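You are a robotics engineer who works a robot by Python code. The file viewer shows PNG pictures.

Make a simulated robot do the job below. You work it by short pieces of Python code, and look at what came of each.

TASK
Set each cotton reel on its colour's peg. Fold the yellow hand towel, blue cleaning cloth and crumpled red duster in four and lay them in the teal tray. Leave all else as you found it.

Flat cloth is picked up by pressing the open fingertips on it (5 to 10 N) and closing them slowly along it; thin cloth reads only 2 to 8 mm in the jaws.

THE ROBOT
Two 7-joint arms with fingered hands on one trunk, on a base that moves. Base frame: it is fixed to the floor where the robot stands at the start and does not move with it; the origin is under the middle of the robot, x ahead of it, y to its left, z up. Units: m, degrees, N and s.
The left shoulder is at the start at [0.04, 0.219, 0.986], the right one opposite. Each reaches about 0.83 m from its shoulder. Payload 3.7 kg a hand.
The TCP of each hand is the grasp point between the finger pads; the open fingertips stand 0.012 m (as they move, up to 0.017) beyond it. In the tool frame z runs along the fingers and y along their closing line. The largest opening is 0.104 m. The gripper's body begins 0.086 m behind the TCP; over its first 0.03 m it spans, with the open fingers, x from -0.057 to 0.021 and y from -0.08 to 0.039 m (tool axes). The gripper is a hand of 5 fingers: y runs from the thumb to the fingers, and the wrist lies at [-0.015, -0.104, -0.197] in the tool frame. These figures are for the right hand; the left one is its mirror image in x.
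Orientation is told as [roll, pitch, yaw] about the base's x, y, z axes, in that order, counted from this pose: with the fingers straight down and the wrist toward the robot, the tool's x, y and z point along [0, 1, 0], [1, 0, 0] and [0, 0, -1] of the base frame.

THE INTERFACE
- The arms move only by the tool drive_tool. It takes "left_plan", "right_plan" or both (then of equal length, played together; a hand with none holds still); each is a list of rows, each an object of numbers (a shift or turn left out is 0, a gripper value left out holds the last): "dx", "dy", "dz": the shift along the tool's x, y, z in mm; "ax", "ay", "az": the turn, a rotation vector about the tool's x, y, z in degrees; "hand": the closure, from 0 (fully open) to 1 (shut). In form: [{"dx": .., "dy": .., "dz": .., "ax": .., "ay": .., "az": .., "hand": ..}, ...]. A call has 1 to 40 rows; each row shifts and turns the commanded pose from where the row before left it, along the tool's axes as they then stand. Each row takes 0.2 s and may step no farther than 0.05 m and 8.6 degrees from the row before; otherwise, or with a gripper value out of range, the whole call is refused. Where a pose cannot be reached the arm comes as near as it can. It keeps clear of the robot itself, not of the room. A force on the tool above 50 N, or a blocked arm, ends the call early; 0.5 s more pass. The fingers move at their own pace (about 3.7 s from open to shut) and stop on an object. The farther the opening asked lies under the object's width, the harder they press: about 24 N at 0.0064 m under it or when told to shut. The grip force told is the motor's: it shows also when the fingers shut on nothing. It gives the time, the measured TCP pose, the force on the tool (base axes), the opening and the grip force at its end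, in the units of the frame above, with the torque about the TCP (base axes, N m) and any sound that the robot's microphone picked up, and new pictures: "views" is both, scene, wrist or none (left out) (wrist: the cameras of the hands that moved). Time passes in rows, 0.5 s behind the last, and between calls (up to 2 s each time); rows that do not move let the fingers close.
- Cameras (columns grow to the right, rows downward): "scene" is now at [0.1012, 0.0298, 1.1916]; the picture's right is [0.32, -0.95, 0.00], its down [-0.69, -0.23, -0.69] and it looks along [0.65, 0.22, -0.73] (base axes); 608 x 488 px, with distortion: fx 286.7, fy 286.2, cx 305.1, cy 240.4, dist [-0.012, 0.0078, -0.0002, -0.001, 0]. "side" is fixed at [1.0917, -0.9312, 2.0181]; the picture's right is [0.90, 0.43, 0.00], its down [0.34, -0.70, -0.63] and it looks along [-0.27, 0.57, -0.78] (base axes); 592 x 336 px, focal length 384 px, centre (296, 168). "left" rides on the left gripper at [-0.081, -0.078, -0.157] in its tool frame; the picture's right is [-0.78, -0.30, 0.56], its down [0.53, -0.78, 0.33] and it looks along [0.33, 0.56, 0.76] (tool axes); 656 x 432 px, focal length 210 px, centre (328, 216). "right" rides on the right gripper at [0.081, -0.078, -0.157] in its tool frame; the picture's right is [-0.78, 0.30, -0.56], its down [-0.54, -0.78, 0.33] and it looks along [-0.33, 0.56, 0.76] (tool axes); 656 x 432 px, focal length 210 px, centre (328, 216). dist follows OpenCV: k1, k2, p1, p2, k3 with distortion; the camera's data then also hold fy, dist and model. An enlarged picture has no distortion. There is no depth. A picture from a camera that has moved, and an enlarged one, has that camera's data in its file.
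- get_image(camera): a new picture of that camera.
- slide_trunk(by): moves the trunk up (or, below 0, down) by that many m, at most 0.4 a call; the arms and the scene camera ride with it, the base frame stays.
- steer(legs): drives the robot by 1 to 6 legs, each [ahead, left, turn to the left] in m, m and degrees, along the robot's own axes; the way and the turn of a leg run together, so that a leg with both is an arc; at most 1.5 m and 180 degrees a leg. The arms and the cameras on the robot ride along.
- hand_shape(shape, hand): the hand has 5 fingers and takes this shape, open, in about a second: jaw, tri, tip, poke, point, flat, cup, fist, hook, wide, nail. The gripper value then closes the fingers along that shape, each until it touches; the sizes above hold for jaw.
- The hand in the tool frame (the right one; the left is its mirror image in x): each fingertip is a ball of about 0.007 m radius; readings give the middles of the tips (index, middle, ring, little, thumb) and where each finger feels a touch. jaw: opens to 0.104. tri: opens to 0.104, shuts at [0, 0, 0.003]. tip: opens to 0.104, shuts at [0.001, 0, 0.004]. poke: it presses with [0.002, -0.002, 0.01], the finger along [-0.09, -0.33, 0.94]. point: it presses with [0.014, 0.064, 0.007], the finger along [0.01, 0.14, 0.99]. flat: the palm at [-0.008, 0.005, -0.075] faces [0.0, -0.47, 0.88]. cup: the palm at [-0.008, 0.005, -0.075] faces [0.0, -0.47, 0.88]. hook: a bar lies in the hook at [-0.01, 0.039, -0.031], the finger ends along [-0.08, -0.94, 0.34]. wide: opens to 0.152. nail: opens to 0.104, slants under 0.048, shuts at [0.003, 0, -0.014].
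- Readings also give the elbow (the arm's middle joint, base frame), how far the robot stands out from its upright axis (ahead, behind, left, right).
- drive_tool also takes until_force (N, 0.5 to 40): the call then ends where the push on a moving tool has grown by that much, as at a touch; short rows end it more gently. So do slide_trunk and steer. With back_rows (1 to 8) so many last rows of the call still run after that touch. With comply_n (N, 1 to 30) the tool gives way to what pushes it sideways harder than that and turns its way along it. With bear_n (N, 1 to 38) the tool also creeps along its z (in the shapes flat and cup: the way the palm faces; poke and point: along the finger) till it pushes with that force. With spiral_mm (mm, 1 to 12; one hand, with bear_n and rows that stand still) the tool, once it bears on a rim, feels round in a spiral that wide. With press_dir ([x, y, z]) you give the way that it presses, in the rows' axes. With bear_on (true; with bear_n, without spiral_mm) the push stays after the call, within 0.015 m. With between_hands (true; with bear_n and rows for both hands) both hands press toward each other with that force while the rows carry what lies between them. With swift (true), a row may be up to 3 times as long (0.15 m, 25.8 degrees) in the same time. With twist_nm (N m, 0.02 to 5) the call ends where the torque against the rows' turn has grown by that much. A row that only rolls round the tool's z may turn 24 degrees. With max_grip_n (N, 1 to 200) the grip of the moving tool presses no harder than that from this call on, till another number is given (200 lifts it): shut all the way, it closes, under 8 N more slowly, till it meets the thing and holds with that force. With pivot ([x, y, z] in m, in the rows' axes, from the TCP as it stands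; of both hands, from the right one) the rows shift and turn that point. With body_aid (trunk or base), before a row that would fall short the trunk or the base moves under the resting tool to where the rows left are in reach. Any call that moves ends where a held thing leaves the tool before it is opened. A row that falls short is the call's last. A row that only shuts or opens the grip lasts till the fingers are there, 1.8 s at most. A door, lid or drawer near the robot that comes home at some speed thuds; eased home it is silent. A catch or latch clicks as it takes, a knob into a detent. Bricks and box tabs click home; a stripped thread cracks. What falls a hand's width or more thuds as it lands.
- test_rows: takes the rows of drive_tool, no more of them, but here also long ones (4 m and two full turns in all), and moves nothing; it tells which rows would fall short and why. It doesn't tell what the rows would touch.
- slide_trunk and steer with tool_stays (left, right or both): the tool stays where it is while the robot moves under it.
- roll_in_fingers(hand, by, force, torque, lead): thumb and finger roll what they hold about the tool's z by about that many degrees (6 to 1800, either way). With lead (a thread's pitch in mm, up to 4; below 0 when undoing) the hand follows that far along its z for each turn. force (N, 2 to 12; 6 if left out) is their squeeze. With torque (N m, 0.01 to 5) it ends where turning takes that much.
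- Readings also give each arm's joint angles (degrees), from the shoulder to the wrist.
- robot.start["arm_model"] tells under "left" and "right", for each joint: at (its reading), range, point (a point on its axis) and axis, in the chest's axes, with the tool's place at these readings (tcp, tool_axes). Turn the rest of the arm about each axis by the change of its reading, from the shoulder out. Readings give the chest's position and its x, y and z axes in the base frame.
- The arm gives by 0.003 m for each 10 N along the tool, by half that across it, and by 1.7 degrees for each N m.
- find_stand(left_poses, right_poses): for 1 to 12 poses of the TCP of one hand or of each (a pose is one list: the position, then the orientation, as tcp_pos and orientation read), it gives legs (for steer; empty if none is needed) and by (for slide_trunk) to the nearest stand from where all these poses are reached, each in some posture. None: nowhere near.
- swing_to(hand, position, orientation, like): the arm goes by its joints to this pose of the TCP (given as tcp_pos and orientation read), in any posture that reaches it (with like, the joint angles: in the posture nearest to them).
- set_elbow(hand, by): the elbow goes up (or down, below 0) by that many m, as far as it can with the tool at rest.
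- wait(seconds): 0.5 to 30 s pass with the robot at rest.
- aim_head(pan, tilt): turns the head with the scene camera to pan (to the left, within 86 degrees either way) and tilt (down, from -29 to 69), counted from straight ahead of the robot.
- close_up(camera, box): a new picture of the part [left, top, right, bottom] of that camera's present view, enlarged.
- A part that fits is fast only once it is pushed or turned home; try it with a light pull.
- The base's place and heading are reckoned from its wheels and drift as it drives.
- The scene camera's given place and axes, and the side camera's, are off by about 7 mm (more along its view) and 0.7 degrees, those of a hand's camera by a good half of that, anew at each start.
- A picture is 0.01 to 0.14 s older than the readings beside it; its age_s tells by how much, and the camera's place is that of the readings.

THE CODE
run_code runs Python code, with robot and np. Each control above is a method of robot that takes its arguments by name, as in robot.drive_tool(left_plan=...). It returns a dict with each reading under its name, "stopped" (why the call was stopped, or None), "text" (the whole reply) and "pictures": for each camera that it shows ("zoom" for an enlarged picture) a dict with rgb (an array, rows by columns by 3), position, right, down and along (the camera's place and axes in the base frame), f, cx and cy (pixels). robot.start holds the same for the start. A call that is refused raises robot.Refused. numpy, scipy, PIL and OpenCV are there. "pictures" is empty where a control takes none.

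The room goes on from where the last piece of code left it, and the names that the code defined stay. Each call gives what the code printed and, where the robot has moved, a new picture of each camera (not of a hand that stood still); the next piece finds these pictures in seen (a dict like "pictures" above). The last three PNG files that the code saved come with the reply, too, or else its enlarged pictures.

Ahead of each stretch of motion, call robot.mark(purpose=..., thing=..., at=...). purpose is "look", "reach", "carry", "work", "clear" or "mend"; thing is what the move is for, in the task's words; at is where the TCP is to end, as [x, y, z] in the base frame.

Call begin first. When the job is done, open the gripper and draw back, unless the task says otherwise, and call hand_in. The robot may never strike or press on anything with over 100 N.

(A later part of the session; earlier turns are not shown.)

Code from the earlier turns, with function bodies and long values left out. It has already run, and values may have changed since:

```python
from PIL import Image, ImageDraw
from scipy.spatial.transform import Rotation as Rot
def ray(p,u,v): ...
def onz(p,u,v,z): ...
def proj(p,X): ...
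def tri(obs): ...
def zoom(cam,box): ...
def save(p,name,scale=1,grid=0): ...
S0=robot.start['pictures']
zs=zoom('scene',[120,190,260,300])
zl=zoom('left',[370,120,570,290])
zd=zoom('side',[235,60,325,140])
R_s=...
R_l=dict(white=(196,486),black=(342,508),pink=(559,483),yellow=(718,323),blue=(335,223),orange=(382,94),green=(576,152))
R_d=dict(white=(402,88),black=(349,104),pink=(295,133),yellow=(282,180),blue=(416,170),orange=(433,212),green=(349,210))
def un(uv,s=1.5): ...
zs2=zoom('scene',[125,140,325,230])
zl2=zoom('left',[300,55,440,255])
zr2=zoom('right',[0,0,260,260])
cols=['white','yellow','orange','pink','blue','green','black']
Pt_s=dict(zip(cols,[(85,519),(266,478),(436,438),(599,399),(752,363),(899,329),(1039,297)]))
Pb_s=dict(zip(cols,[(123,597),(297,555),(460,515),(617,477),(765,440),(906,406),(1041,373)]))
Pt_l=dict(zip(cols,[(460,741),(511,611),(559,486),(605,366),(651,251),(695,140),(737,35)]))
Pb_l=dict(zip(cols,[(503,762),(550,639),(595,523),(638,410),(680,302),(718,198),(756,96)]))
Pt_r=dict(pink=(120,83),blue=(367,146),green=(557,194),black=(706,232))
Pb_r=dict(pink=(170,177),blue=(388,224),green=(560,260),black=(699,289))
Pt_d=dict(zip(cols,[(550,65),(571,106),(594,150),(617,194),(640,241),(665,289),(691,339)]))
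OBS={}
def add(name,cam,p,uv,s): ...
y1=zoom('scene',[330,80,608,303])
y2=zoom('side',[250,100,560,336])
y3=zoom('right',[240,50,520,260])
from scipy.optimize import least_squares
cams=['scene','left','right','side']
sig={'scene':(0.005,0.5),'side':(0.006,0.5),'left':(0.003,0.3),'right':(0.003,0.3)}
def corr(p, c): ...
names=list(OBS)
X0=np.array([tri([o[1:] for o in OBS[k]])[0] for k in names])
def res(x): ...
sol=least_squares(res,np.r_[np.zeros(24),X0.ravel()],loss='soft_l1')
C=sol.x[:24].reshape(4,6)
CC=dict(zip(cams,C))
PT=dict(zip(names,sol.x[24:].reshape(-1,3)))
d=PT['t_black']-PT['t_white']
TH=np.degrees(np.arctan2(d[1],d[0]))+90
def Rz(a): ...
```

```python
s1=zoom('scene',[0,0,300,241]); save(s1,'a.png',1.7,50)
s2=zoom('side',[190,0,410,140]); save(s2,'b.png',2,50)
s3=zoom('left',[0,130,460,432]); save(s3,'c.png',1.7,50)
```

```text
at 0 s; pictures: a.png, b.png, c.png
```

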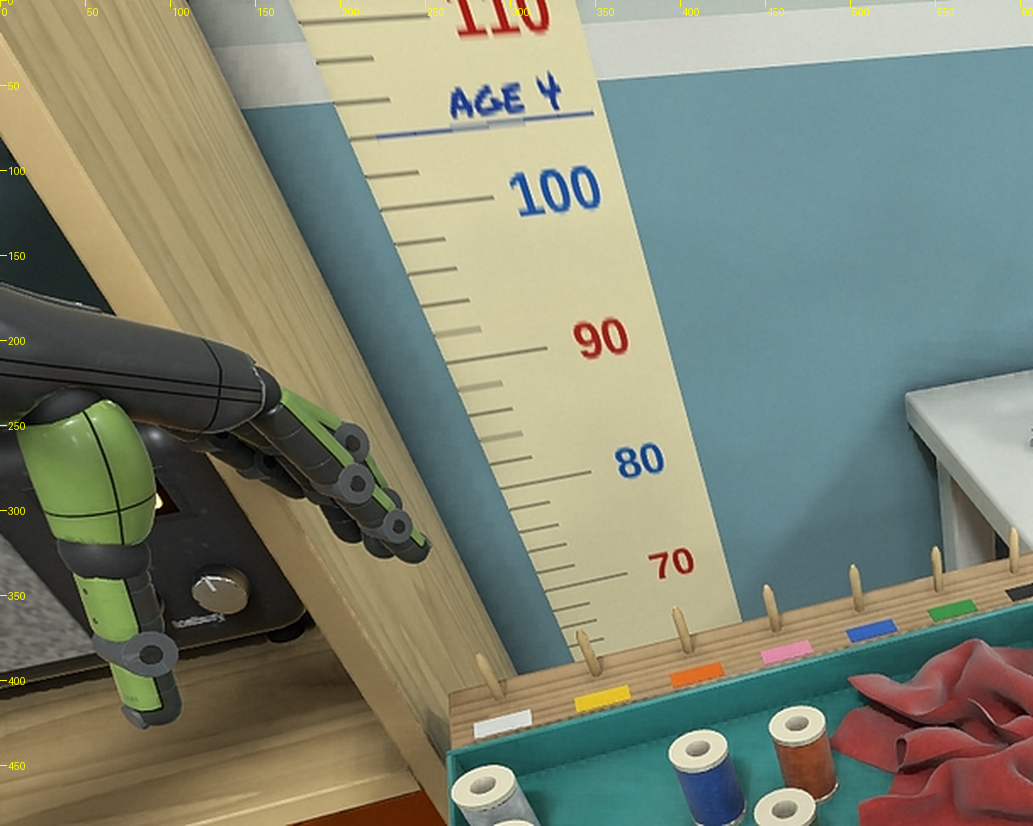

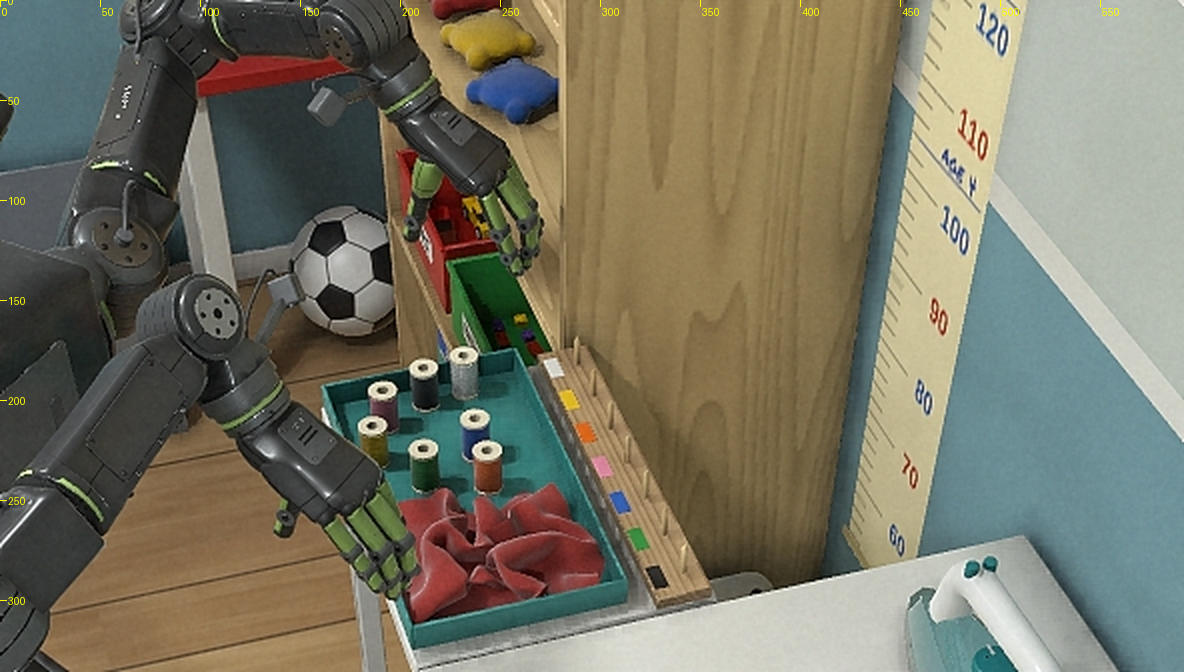

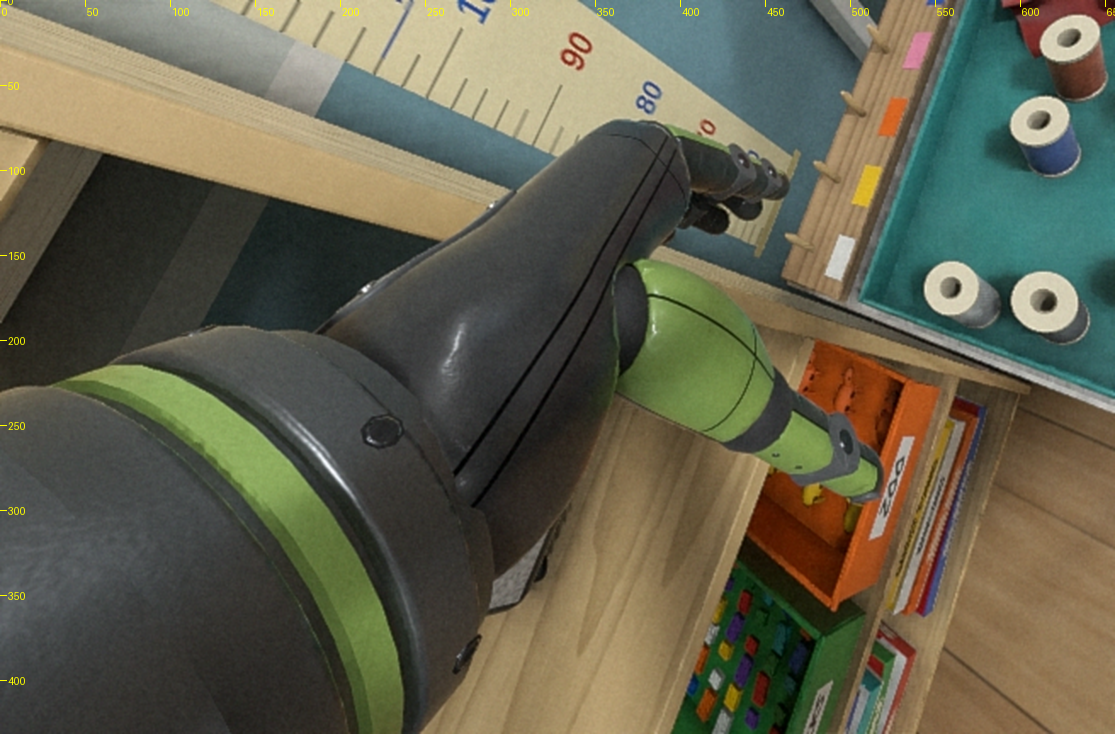

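```python
def cp(cam,p): return corr(p,CC[cam])
def vline(obs):
    A=np.zeros((2,2));b=np.zeros(2)
    for p,u,v in obs:
        o,d=ray(p,u,v);d=d[:2]/np.linalg.norm(d[:2]);M=np.eye(2)-np.outer(d,d);A+=M;b+=M@o[:2]
    return np.r_[np.linalg.solve(A,b),0]
e=vline([(cp('scene',s1),*un((0,35),1.7)),(cp('scene',s1),*un((403,690),1.7)),(cp('side',s2),*un((567,100),2)),(cp('left',s3),*un((0,38),1.7)),(cp('left',s3),*un((490,204),1.7))])
print('shelf corner',e,Rz(-TH)@e)
for nm,uv in dict(tabNL=(173,714),tabN2=(1216,332)).items(): print(nm,Rz(-TH)@onz(cp('scene',y1),*un(uv,2),0.814))
for nm,uv in dict(tabFR=(1030,645),iron1=(590,213),iron2=(545,140),vac=(660,240),vac2=(800,472),bot=(900,620)).items(): print(nm,Rz(-TH)@onz(cp('side',y2),*un(uv,2),0.814))
# reel diameter
for k,(a,b) in dict(blue=((488,200),(601,182)),yellow=((477,494),(607,474))).items():
    print(np.linalg.norm(onz(cp('scene',zs),*un(a),0.8655)-onz(cp('scene',zs),*un(b),0.8655)))
print('hole',np.linalg.norm(onz(cp('scene',zs),*un((514,487)),0.8655)-onz(cp('scene',zs),*un((568,479)),0.8655)))
print('peg',np.linalg.norm(onz(cp('scene',zs),*un((137,72)),0.840)-onz(cp('scene',zs),*un((161,62)),0.840)))
# reel bottom
for k,uv in dict(blue=(583,349),green=(742,470),pink=(360,650)).items():
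    c=PT['r_'+k];p=cp('scene',zs);o,d=ray(p,*un(uv));
    hd=np.linalg.norm(c[:2]-o[:2])-0.015; print(k,o[2]+d[2]*hd/np.linalg.norm(d[:2]))
import inspect
print([m for m in dir(robot) if not m.startswith('_')])
print(robot.start['text'])
```

```text
shelf corner [0.3873 0.5035 0.    ] [0.6273 0.1001 0.    ]
tabNL [ 0.3615 -0.2969  0.814 ]
tabN2 [ 0.3668 -1.0181  0.814 ]
tabFR [ 0.959  -1.3033  0.814 ]
iron1 [ 0.7679 -0.6305  0.814 ]
iron2 [ 0.7644 -0.4855  0.814 ]
vac [ 0.839  -0.7023  0.814 ]
vac2 [ 0.8342 -1.0577  0.814 ]
bot [ 0.8428 -1.2393  0.814 ]
0.028435951533971413
0.028217585054221197
hole 0.011728939686246446
peg 0.007151063386965503
blue 0.8219126586916943
green 0.8213921759351661
pink 0.8224251294090947
['Refused', 'start']
clock: 0.0
left_tcp_pos: [0.3113, 0.4233, 0.9684]
left_orientation: [-0.2, 0.1, -0.4]
left_ft_force: [0.0, 0.0, 0.0]
left_moment: [0.0, 0.0, 0.0]
left_grip_width: 0.1036
left_grasp_force: 0.1
left_shape: jaw
left_fingertips: [[-0.0063, 0.0585, 0.0032], [0.011, 0.0587, 0.0046], [0.0277, 0.0598, 0.0001], [0.0422, 0.057, -0.019], [0.0, -0.0588, 0.0013]]
left_joint angles: [58.1, 115.7, -29.5, 122.5, 107.9, -72.5, 18.2]
left_elbow: [-0.0602, 0.509, 1.0688]
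right_tcp_pos: [0.4236, 0.0084, 0.9698]
right_orientation: [0.1, 0.3, -0.1]
right_ft_force: [0.0, 0.0, 0.0]
right_moment: [0.0, 0.0, 0.0]
right_grip_width: 0.1036
right_grasp_force: 0.1
right_shape: jaw
right_fingertips: [[0.0061, 0.0582, 0.0032], [-0.0114, 0.0588, 0.0037], [-0.0284, 0.0592, 0.0], [-0.0427, 0.0574, -0.0197], [0.0008, -0.059, 0.0017]]
right_joint angles: [114.6, 17.9, -80.8, 107.2, -99.5, 98.4, -92.2]
right_elbow: [0.3189, -0.298, 1.1171]
trunk travel left (down, up): [-0.223, 0.248]
robot x, y, heading: [-0.0009, 0.0039, 0.2]
stands out: [0.5, 0.43, 0.58, 0.36]
chest position: [0.0001, 0.0018, 0.9854]
chest axes: [[1.0, 0.0, 0.0], [0.0, 1.0, -0.0018], [0.0, 0.0018, 1.0]]
head pan, tilt: [18.8, 46.5]
at 0 s; pictures: none, as the robot has not moved
```

```python
AM=robot.start['arm_model']
R0=np.array([[0,1,0],[1,0,0],[0,0,-1.]]).T
def ori2R(o): return Rot.from_euler('xyz',o,degrees=True).as_matrix()@R0
def R2ori(R): return Rot.from_matrix(R@R0.T).as_euler('xyz',degrees=True)
def fk(h,q,full=False):
    m=AM[h];R=np.eye(3);t=np.zeros(3);pts=[]
    for i in range(7):
        a=np.array(m['axis'][i]);a=a/np.linalg.norm(a);p=np.array(m['point'][i])
        pts.append(R@p+t)
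        Ri=Rot.from_rotvec(a*np.radians(q[i]-m['at'][i])).as_matrix()
        t=t+R@(p-Ri@p);R=R@Ri
    P=R@np.array(m['tcp'])+t;RR=R@np.array(m['tool_axes']).T
    return (P,RR,pts) if full else (P,RR)
def ik(h,P,R,q0,w=0.002):
    rg=np.array(AM[h]['range']);mid=rg.mean(1);half=(rg[:,1]-rg[:,0])/2
    def f(q):
        p,r=fk(h,q)
        return np.r_[(p-P)*100,Rot.from_matrix(r@R.T).as_rotvec()*20,0.05*((q-mid)/half)**3,(q-q0)*w*0.1]
    s=least_squares(f,np.clip(q0,rg[:,0]+1,rg[:,1]-1),bounds=(rg[:,0],rg[:,1]))
    p,r,pts=fk(h,s.x,True)
    return s.x,np.linalg.norm(p-P),np.min(np.minimum(s.x-rg[:,0],rg[:,1]-s.x)),pts[3]
for cz in (0.985,1.1,1.2):
    print('chest',cz)
    for h,P,yaw in [('right',(0.39,-0.02,0.855),0),('right',(0.505,0.058,0.855),55),('right',(0.625,0.056,0.865),20),('right',(0.625,-0.27,0.91),0),('right',(0.39,-0.17,0.82),0),('right',(0.67,-0.17,0.82),0),('right',(0.39,-0.17,0.82),90),('right',(0.67,-0.17,0.82),90),('left',(0.39,0.17,0.82),0),('left',(0.67,0.17,0.82),0),('left',(0.46,0.55,0.9),0)]:
        q,e,m,el=ik(h,np.array(P)-[0,0,cz],ori2R([0,0,yaw]),np.array(AM[h]['at']))
        print(h,P,yaw,np.round(q),round(e,4),round(m),np.round(el+[0,0,cz],2))
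```

```text
chest 0.985
right (0.39, -0.02, 0.855) 0 [ 119.   21. -103.  126. -105.   82.  -74.] 0.0 18 [ 0.31 -0.32  1.13]
right (0.505, 0.058, 0.855) 55 [  98.   19.  -88.   90.  -94.   59. -161.] 0.0 11 [ 0.34 -0.31  1.03]
right (0.625, 0.056, 0.865) 20 [ 101.    4.  -95.   60. -102.   63. -139.] 0.0 27 [ 0.35 -0.22  1.05]
right (0.625, -0.27, 0.91) 0 [ 106.   44.  -93.   78. -102.   70. -144.] 0.0 28 [ 0.27 -0.43  1.05]
right (0.39, -0.17, 0.82) 0 [ 104.   56.  -97.  139. -118.   83.  -94.] 0.0 5 [ 0.23 -0.47  1.03]
right (0.67, -0.17, 0.82) 0 [  97.   28.  -97.   68. -108.   61. -134.] 0.0 38 [ 0.33 -0.35  1.02]
right (0.39, -0.17, 0.82) 90 [ 141.   46. -147.  136. -100.   22. -172.] 0.0439 0 [ 0.2  -0.44  1.15]
right (0.67, -0.17, 0.82) 90 [  91.    9. -147.    2. -164.  -89.  -97.] 0.016 0 [ 0.36 -0.26  0.98]
left (0.39, 0.17, 0.82) 0 [-42. 134.  45. 140.  64. -60.  97.] 0.0 4 [0.21 0.44 1.15]
left (0.67, 0.17, 0.82) 0 [ 85.  28. -74.  68.  58. -72.  40.] 0.0 43 [0.33 0.35 0.97]
left (0.46, 0.55, 0.9) 0 [ 68.  84. -45.  83.  87. -76.  -3.] 0.0 39 [0.09 0.53 0.98]
chest 1.1
right (0.39, -0.02, 0.855) 0 [ 102.   18. -112.  126. -127.   82.  -65.] 0.0 18 [ 0.34 -0.3   1.16]
right (0.505, 0.058, 0.855) 55 [  91.   19. -101.   90. -103.   45. -157.] 0.0 15 [ 0.35 -0.3   1.1 ]
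right (0.625, 0.056, 0.865) 20 [  91.    5. -100.   62. -111.   54. -132.] 0.0 28 [ 0.36 -0.23  1.1 ]
right (0.625, -0.27, 0.91) 0 [  94.   47.  -96.   83. -111.   59. -137.] 0.0 35 [ 0.27 -0.44  1.12]
right (0.39, -0.17, 0.82) 0 [  79.   55.  -99.  137. -145.   80.  -91.] 0.0 7 [ 0.23 -0.47  1.06]
right (0.67, -0.17, 0.82) 0 [  87.   27. -101.   66. -117.   51. -128.] 0.0 44 [ 0.33 -0.35  1.08]
right (0.39, -0.17, 0.82) 90 [ 119.   46. -147.  127. -116.   16. -172.] 0.031 0 [ 0.25 -0.44  1.2 ]
right (0.67, -0.17, 0.82) 90 [  81.    8. -147.    2. -164.  -80. -105.] 0.0174 0 [ 0.35 -0.26  1.03]
left (0.39, 0.17, 0.82) 0 [-63. 139.  38. 137.  35. -61. 115.] 0.0 3 [0.27 0.42 1.2 ]
left (0.67, 0.17, 0.82) 0 [ 70.  26. -69.  66.  46. -64.  41.] 0.0 49 [0.32 0.34 1.01]
left (0.46, 0.55, 0.9) 0 [ 42.  89. -42.  87.  91. -53.  -3.] 0.0 57 [0.06 0.53 1.1 ]
chest 1.2
right (0.39, -0.02, 0.855) 0 [  86.   17. -117.  120. -144.   82.  -63.] 0.0 20 [ 0.35 -0.3   1.17]
right (0.505, 0.058, 0.855) 55 [  84.   15. -110.   84. -111.   33. -153.] 0.0 19 [ 0.35 -0.29  1.16]
right (0.625, 0.056, 0.865) 20 [  81.    2. -103.   55. -119.   46. -130.] 0.0 25 [ 0.35 -0.21  1.14]
right (0.625, -0.27, 0.91) 0 [  84.   45.  -99.   80. -119.   49. -132.] 0.0 40 [ 0.28 -0.43  1.17]
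right (0.39, -0.17, 0.82) 0 [  60.   53.  -98.  127. -162.   74.  -90.] 0.0 2 [ 0.22 -0.46  1.09]
right (0.67, -0.17, 0.82) 0 [  77.   22. -103.   56. -122.   41. -126.] 0.0 42 [ 0.33 -0.32  1.13]
right (0.39, -0.17, 0.82) 90 [ 102.   44. -147.  115. -127.    6. -172.] 0.0199 0 [ 0.28 -0.43  1.23]
right (0.67, -0.17, 0.82) 90 [  75.    9. -147.    7. -164.  -68. -112.] 0.0264 0 [ 0.34 -0.26  1.1 ]
left (0.39, 0.17, 0.82) 0 [ 30.  50. -63. 127.  14. -78.  70.] 0.0 17 [0.16 0.45 1.02]
left (0.67, 0.17, 0.82) 0 [ 60.  21. -66.  56.  38. -53.  39.] 0.0 44 [0.31 0.32 1.06]
left (0.46, 0.55, 0.9) 0 [ 30.  85. -45.  84.  90. -38.  -4.] 0.0 60 [0.07 0.53 1.17]
at 0 s; pictures: none, as the robot has not moved
```

```python
def T2B(p): return Rz(TH)@np.array(p,float)
def B2T(p): return Rz(-TH)@np.array(p,float)
ST=dict(robot.start)
def upd(r,show=True):
    global ST
    ST.update({k:v for k,v in r.items() if k!='pictures'})
    if show: brief(r)
    return r
def brief(r,hands=('left','right')):
    print('t',r.get('clock'),'stopped',r.get('stopped'),'base',r.get('robot x, y, heading'),'chest',r.get('chest position'))
    for h in hands:
        if h+'_tcp_pos' in r:
            o=R2ori(Rz(-TH)@ori2R(r[h+'_orientation']))
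            print(' ',h,'T',B2T(r[h+'_tcp_pos']),'ori',np.round(o,1),'F',r[h+'_ft_force'],'w',r[h+'_grip_width'],'g',r[h+'_grasp_force'],'q',r.get(h+'_joint angles'))
robot.mark(purpose='reach',thing='cotton reels',at=[0.302,0.297,1.12])
r=upd(robot.slide_trunk(by=0.15))
r=upd(robot.steer(legs=[[0,0,43.2]]))
r=upd(robot.aim_head(pan=-10,tilt=50),False)
r=upd(robot.hand_shape(shape='tri',hand='right'),False)
print(r['text'])
```

```text
t 2.4 stopped None base [-0.0009, 0.0039, 0.2] chest [0.0006, 0.0021, 1.1356]
  left T [0.5175 0.0935 1.1172] ori [ -0.3   0.1 -43.8] F [0.2, -0.1, 0.1] w 0.1036 g 0.2 q [58.2, 115.7, -29.7, 122.6, 107.9, -72.3, 18.3]
  right T [ 0.3142 -0.2854  1.1187] ori [ -0.    0.4 -43.5] F [0.1, 0.2, 0.0] w 0.1036 g 0.3 q [114.5, 18.0, -80.9, 107.3, -99.6, 98.4, -92.2]
t 4.9 stopped None base [0.0022, -0.0006, 43.0] chest [-0.0007, 0.002, 1.1356]
  left T [0.3157 0.42   1.1178] ori [-0.3  0.1 -0.9] F [0.0, 0.0, -0.1] w 0.1036 g 0.1 q [58.1, 115.7, -29.5, 122.5, 107.9, -72.4, 18.3]
  right T [0.4245 0.004  1.1195] ori [-0.   0.3 -0.6] F [-0.1, 0.0, -0.1] w 0.1036 g 0.1 q [114.6, 18.0, -80.8, 107.2, -99.5, 98.4, -92.2]
clock: 7.2
left_tcp_pos: [-0.0591, 0.5222, 1.1178]
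left_orientation: [-0.3, 0.1, 42.5]
left_ft_force: [0.0, -0.1, 0.1]
left_moment: [0.01, 0.01, 0.01]
left_grip_width: 0.1036
left_grasp_force: 0.1
left_shape: jaw
left_fingertips: [[-0.0063, 0.0585, 0.0032], [0.011, 0.0587, 0.0046], [0.0277, 0.0598, 0.0001], [0.0422, 0.057, -0.019], [0.0, -0.0588, 0.0013]]
left_joint angles: [58.1, 115.7, -29.5, 122.5, 107.9, -72.4, 18.3]
left_elbow: [-0.3901, 0.3329, 1.219]
right_tcp_pos: [0.3056, 0.2944, 1.1196]
right_orientation: [0.0, 0.3, 42.8]
right_ft_force: [-0.2, 0.1, -0.1]
right_moment: [-0.01, -0.02, -0.02]
right_grip_width: 0.102
right_grasp_force: 0.0
right_shape: tri
right_fingertips: [[0.0094, 0.058, 0.0035], [-0.0089, 0.0587, 0.0038], [-0.0252, -0.0073, -0.053], [-0.0375, -0.0087, -0.0538], [0.0008, -0.059, 0.0017]]
right_joint angles: [114.6, 17.9, -80.8, 107.2, -99.5, 98.4, -92.2]
right_elbow: [0.4362, -0.002, 1.2668]
trunk travel left (down, up): [-0.373, 0.098]
robot x, y, heading: [0.0022, -0.0006, 42.9]
stands out: [0.5, 0.36, 0.58, 0.36]
chest position: [-0.0009, 0.002, 1.1356]
chest axes: [[0.7332, 0.6801, -0.0006], [-0.6801, 0.7331, -0.0018], [-0.0008, 0.0017, 1.0]]
head pan, tilt: [-10.1, 49.9]
at 7 s; pictures: scene, right, left, side
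```

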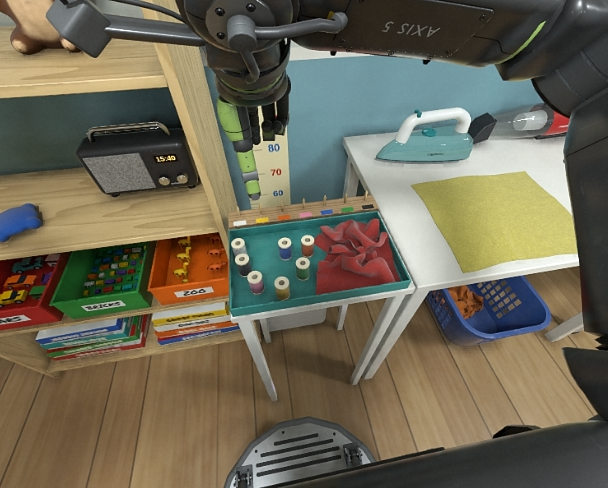

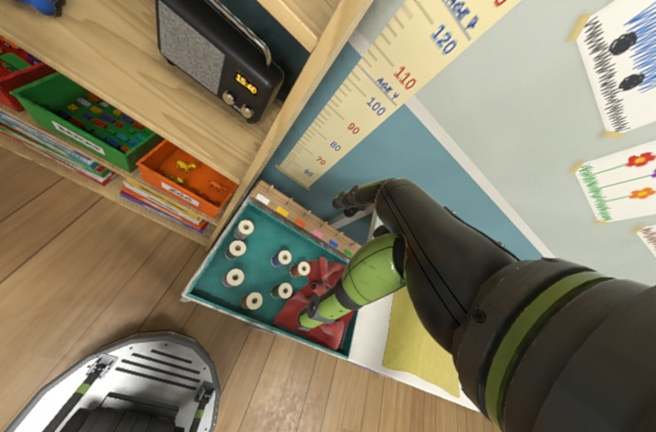

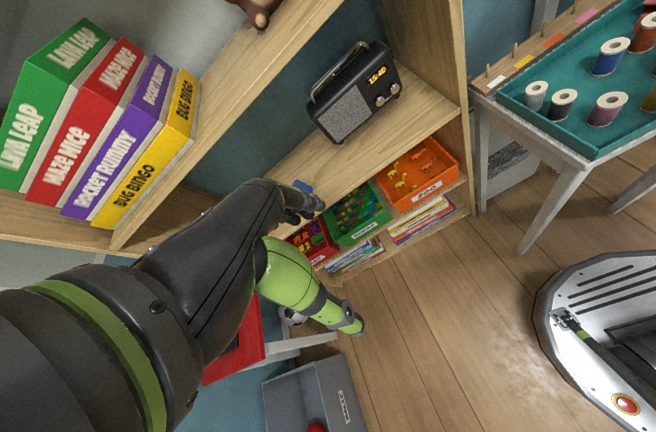

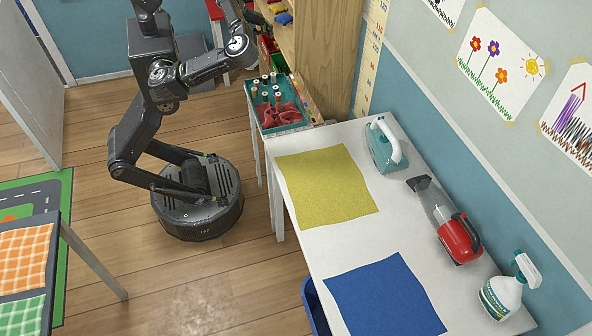

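```python
def overlay(p,pts,name,scale=2,grid=50,col=(255,0,255)):
    im=Image.fromarray(p['rgb']).resize((int(p['rgb'].shape[1]*scale),int(p['rgb'].shape[0]*scale)),Image.LANCZOS)
    d=ImageDraw.Draw(im)
    for X in pts:
        if (np.array(X)-p['position'])@p['along']<=0: continue
        u,v=(proj(p,X)+.5)*scale-.5
        d.line([(u-4,v),(u+4,v)],fill=col);d.line([(u,v-4),(u,v+4)],fill=col)
    im.save(name)
pts=[PT[a+c] for a in ('r_','t_','b_') for c in cols]
n1=zoom('scene',[222,180,382,308]);overlay(cp('scene',n1),pts,'a.png')
n2=zoom('right',[195,175,385,325]);overlay(cp('right',n2),pts,'b.png')
n3=zoom('left',[470,0,656,140]);overlay(cp('left',n3),pts,'c.png')
```

```text
at 7 s; pictures: a.png, b.png, c.png
```

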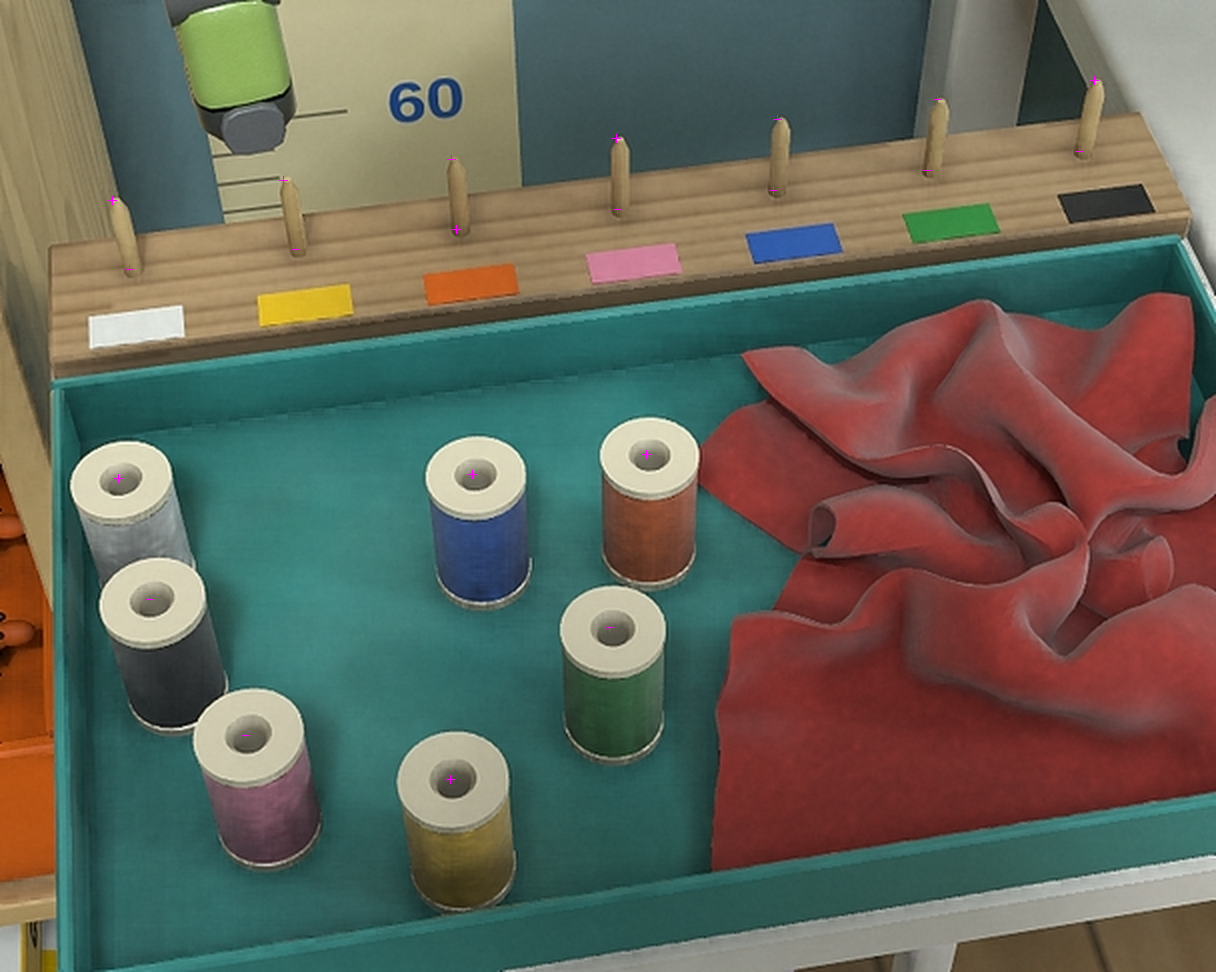

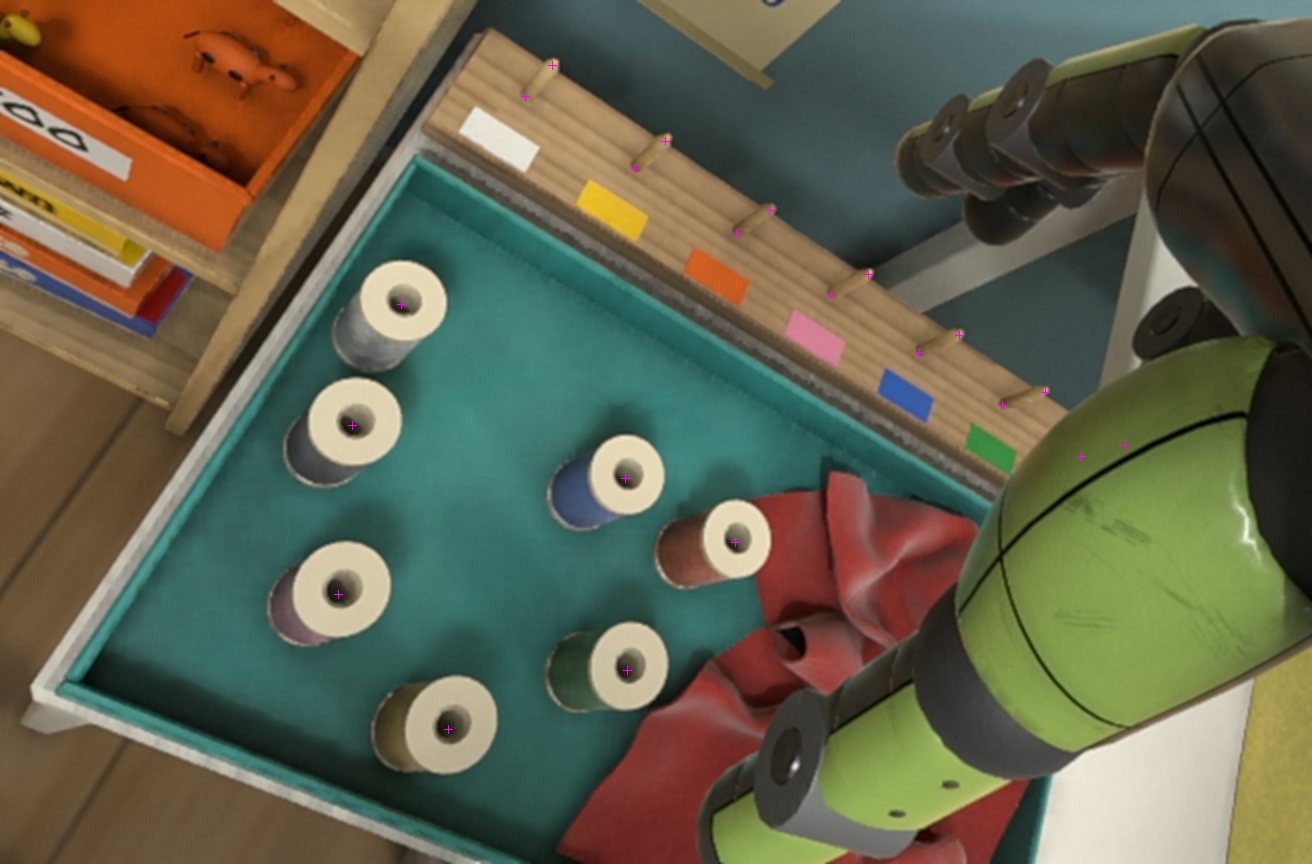

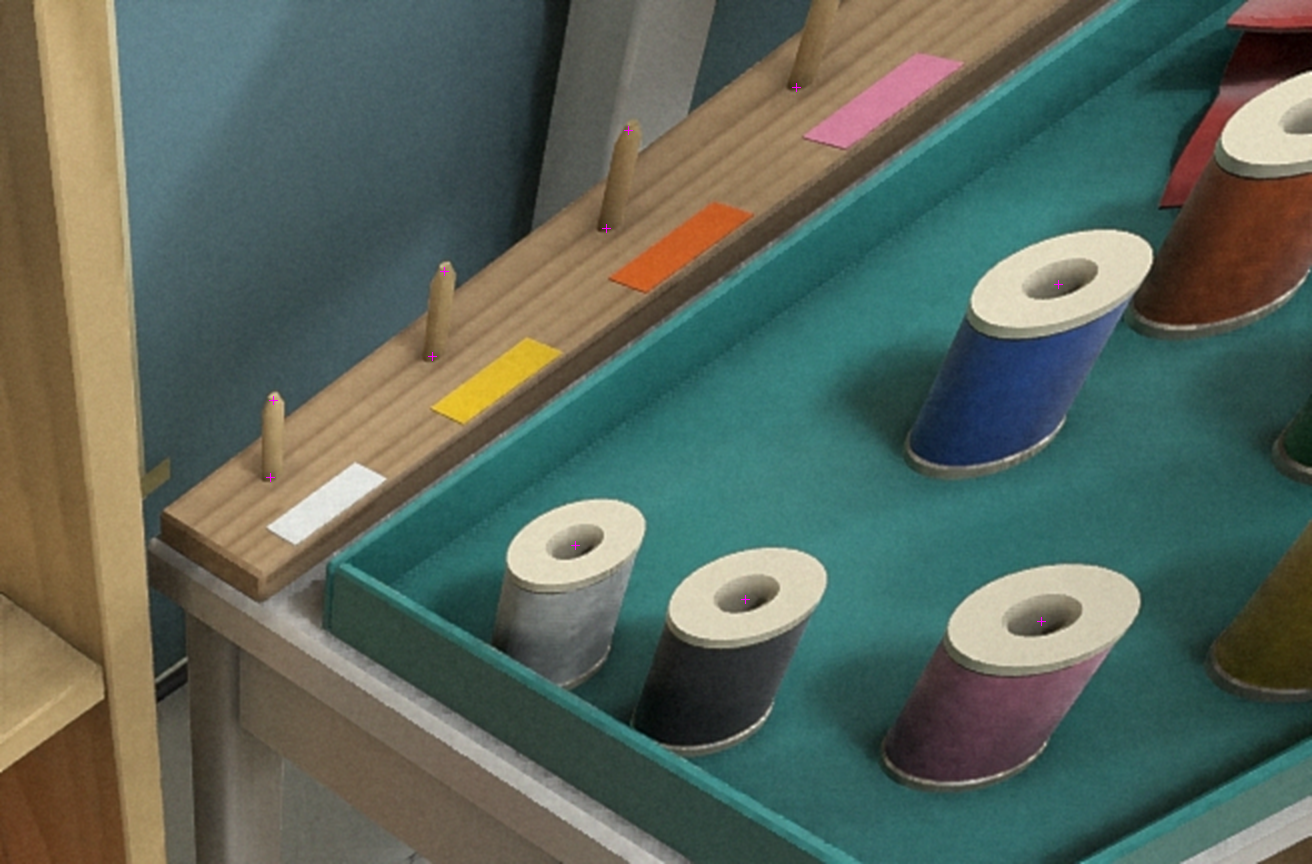

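```python
OBS2={}
def add2(name,cam,p,uv,s): OBS2.setdefault(name,[]).append((cam,p,*un(uv,s)))
for k,uv in dict(white=(121,480),black=(152,600),pink=(249,734),yellow=(453,779),blue=(476,475),orange=(650,455),green=(613,628)).items(): add2('r_'+k,'scene',n1,uv,2)
for k,uv in zip(cols,[(117,199),(288,179),(455,159),(620,137),(781,118),(941,99),(1097,80)]): add2('t_'+k,'scene',n1,uv,2)
for k,uv in dict(white=(404,301),black=(356,421),pink=(342,589),yellow=(451,724),blue=(627,475),orange=(738,539),green=(629,665)).items(): add2('r_'+k,'right',n2,uv,2)
for k,uv in zip(cols,[(555,61),(669,137),(772,207),(870,271),(962,333),(1048,390)]): add2('t_'+k,'right',n2,uv,2)
for k,uv in dict(white=(576,541),black=(747,593),pink=(1043,615),blue=(1060,278)).items(): add2('r_'+k,'left',n3,uv,2)
for k,uv in zip(cols,[(274,394),(447,263),(632,122)]): add2('t_'+k,'left',n3,uv,2)
def res2(x):
    D=x[-4:];r=list(res(x[:-4]));C=x[:24].reshape(4,6);X=x[24:-4].reshape(-1,3)
    r+=list(D/[0.004,0.004,0.001,0.4])
    for k in OBS2:
        Xk=Rz(D[3])@X[names.index(k)]+D[:3]
        for cam,p,u,v in OBS2[k]: r+=list((proj(corr(p,C[cams.index(cam)]),Xk)-[u,v])/0.8)
    return np.array(r)
sol2=least_squares(res2,np.r_[sol.x,np.zeros(4)],loss='soft_l1')
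D=sol2.x[-4:];CC=dict(zip(cams,sol2.x[:24].reshape(4,6)))
for c in cams: print(c,CC[c][:3]*1000,np.degrees(CC[c][3:]))
print('drift',D)
PT2={k:B2T(Rz(D[3])@X+D[:3]) for k,X in zip(names,sol2.x[24:-4].reshape(-1,3))}
for k in names:
    if k[:2]!='b_': print(k,PT2[k])

from scipy.spatial.transform import Slerp
def RT(o):
    if np.isscalar(o): o=[0,0,o]
    o=np.array(o,float)
    return o if o.shape==(3,3) else ori2R(o)
def cur(h): return B2T(ST[h+'_tcp_pos']),Rz(-TH)@ori2R(ST[h+'_orientation'])
def rows_from(h,poses,start=None):
    p,R=start or cur(h);rows=[]
    for P,Q,g in poses:
        d=R.T@(P-p)*1000;a=np.degrees(Rot.from_matrix(R.T@Q).as_rotvec())
        row=dict(dx=float(d[0]),dy=float(d[1]),dz=float(d[2]),ax=float(a[0]),ay=float(a[1]),az=float(a[2]))
        if g is not None: row['hand']=float(np.clip(g,0,1))
        rows.append(row);p,R=P,Q
    return rows
def curve(P,blend):
    # polyline with rounded corners; returns dense points and the waypoint parameter of each
    P=[np.array(p,float) for p in P];pts=[P[0]];par=[0.]
    for i in range(1,len(P)-1):
        a=P[i-1]-P[i];b=P[i+1]-P[i];la=np.linalg.norm(a)+1e-9;lb=np.linalg.norm(b)+1e-9
        bl=blend[i-1] if hasattr(blend,'__len__') else blend
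        ra=min(bl,la*(0.5 if i>1 else 0.9));rb=min(bl,lb*(0.5 if i<len(P)-2 else 0.9))
        for t in np.linspace(0,1,15):
            pts.append((1-t)**2*(P[i]+a/la*ra)+2*t*(1-t)*P[i]+t*t*(P[i]+b/lb*rb));par.append((1-t)*(i-ra/la)+t*(i+rb/lb))
    pts.append(P[-1]);par.append(len(P)-1.)
    return np.array(pts),np.array(par)
def prof(n,ramp=0.3):
    t=(np.arange(n)+.5)/n;v=np.minimum(1,np.minimum(t,1-t)/ramp+0.12);return np.cumsum(v)/v.sum()
def plan(h,wps,v=0.18,blend=0.03,n=None,g=None,w=30,start=None):
    p0,Q0=start or cur(h);P=[p0]+[x[0] for x in wps];Q=[Q0]+[RT(x[1]) for x in wps]
    pts,par=curve(P,blend);sl=Slerp(np.arange(len(Q)),Rot.from_matrix(np.array(Q)))
    dp=np.linspace(0,len(Q)-1,400);pp=np.array([np.interp(dp,par,pts[:,i]) for i in range(3)]).T
    qq=sl(dp);ang=np.degrees((qq[:-1].inv()*qq[1:]).magnitude())
    s=np.r_[0,np.cumsum(np.maximum(np.linalg.norm(np.diff(pp,axis=0),axis=1)/v,ang/w)+1e-9)]
    if n is None: n=max(2,int(np.ceil(s[-1]/0.2/0.76)))
    u=np.interp(prof(n)*s[-1],s,dp);u[-1]=len(Q)-1
    return [(np.array([np.interp(x,dp,pp[:,i]) for i in range(3)]),sl(x).as_matrix(),g) for x in u]
def clo(w): return 1-w/0.104
def drive(left=None,right=None,show=True,**kw):
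    a={}
    if left is not None: a['left_plan']=rows_from('left',left)
    if right is not None: a['right_plan']=rows_from('right',right)
    r=robot.drive_tool(**a,**kw);upd(r,False)
    if show: brief(r,[h for h,x in (('left',left),('right',right)) if x is not None])
    if 'short' in r['text'] or 'sound' in r['text']: print([l for l in r['text'].split('\n') if 'short' in l or 'sound' in l])
    return r
def test(left=None,right=None):
    a={}
    if left is not None: a['left_plan']=rows_from('left',left)
    if right is not None: a['right_plan']=rows_from('right',right)
    print(robot.test_rows(**a)['text'])
def mark(purpose,thing,at): robot.mark(purpose=purpose,thing=thing,at=[round(float(x),4) for x in T2B(at)])
w=PT2['r_white']
pl=plan('right',[([w[0],w[1],0.93],-32),([w[0],w[1],0.895],-32)],g=clo(0.042))
print(len(pl));test(right=pl)
print(ik('right',np.array([w[0],w[1],0.858-1.1356]),ori2R([0,0,-32]),np.array(ST['right_joint angles'])))
```

```text
scene [-2.5544  1.874  -1.9311] [-0.1331 -0.0755 -0.0169]
left [-0.3637 -0.1626  2.4223] [-0.2505 -0.528  -0.1177]
right [-1.678   0.4455 -4.7559] [-0.3114  0.2734 -0.169 ]
side [-6.9963 -0.5768 -2.2879] [-0.0337  0.1018 -0.0838]
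drift [-0.0003 -0.0006  0.     -0.0809]
r_white [0.5055 0.0597 0.8662]
t_white [0.625  0.0579 0.862 ]
r_yellow [ 0.3918 -0.0191  0.866 ]
t_yellow [0.6244 0.0038 0.8621]
r_orange [ 0.4875 -0.0877  0.8659]
t_orange [ 0.6245 -0.0499  0.8619]
r_pink [0.4143 0.0306 0.866 ]
t_pink [ 0.6248 -0.104   0.8619]
r_blue [ 0.4892 -0.0383  0.8661]
t_blue [ 0.6242 -0.1578  0.8621]
r_green [ 0.4302 -0.0668  0.8661]
t_green [ 0.6241 -0.2122  0.8621]
r_black [0.4619 0.0529 0.866 ]
t_black [ 0.6242 -0.2663  0.8618]
dustA [ 0.5399 -0.1271  0.8445]
dustB [ 0.518  -0.1045  0.8211]
tabFL [ 0.9597 -0.303   0.8126]
rackNR [ 0.5903 -0.2937  0.8275]
yFL [ 0.6753 -0.4208  0.8164]
yNL [ 0.3756 -0.4105  0.8165]
yNR [ 0.3734 -0.7738  0.8164]
yFR [ 0.6748 -0.7849  0.8167]
bNL [ 0.3825 -0.9682  0.816 ]
bFL [ 0.6666 -0.9528  0.8163]
bFR [ 0.6871 -1.2328  0.8161]
trayNR [ 0.3634 -0.2768  0.8433]
trayFR [ 0.5638 -0.2766  0.8467]
trayFL [0.567  0.0818 0.8443]
trayNL [0.3606 0.083  0.8364]
10
every row is in reach
right fingertips at the last pose, as now bent (base frame): [[0.382, 0.41, 0.893], [0.386, 0.392, 0.892], [0.325, 0.364, 0.949], [0.325, 0.353, 0.95], [0.269, 0.378, 0.894]]
(array([  93.9682,   -5.9183, -110.5344,   78.7577, -114.8676,   88.1639,  -59.08  ]), np.float64(5.36740726683597e-07), np.float64(17.08169306159715), array([ 0.3533, -0.1696,  0.015 ]))
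at 7 s; pictures: scene, side
```

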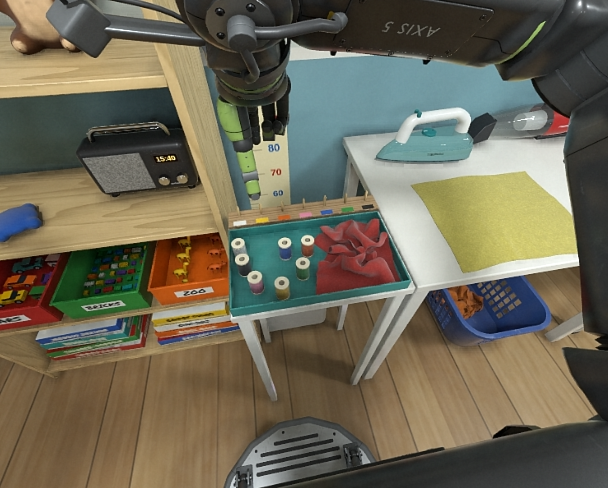

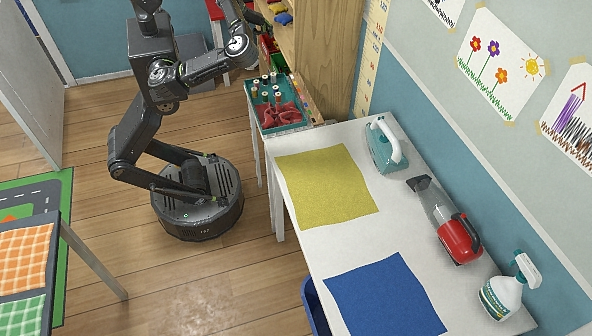

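```python
mark('reach','white cotton reel',[w[0],w[1],0.858])
pl=plan('right',[([w[0],w[1],0.93],-32),([w[0],w[1],0.884],-32)],g=clo(0.042),n=12)
r=drive(right=pl,max_grip_n=10)
print(r['right_fingertips'])
def tips(h):
    p,R=cur(h);return [p+R@np.array(t) for t in ST[h+'_fingertips']]
ptsT=[PT2[a+c] for a in ('r_','t_') for c in cols]
m1=zoom('right',[250,170,450,330]);overlay(cp('right',m1),[T2B(x) for x in ptsT+tips('right')],'a.png')
m2=zoom('scene',[200,180,320,300]);overlay(cp('scene',m2),[T2B(x) for x in ptsT+tips('right')],'b.png',1.5)
m3=zoom('left',[470,0,656,140]);overlay(cp('left',m3),[T2B(x) for x in ptsT+tips('right')],'c.png',1.5)
```

```text
t 10.6 stopped None base [0.0022, -0.0006, 42.9] chest [-0.0009, 0.0027, 1.1363]
  right T [0.5048 0.0588 0.8843] ori [  0.2   0.1 -32. ] F [0.1, 0.1, 0.0] w 0.0419 g 0.0 q [87.6, -2.6, -97.1, 81.1, -124.7, 98.6, -64.9]
[[0.0083, 0.0282, 0.0037], [-0.009, 0.0277, 0.004], [-0.0254, -0.0075, -0.0549], [-0.0357, -0.0071, -0.0619], [-0.0001, -0.0289, 0.0032]]
at 11 s; pictures: scene, right, side, a.png, b.png, c.png
```

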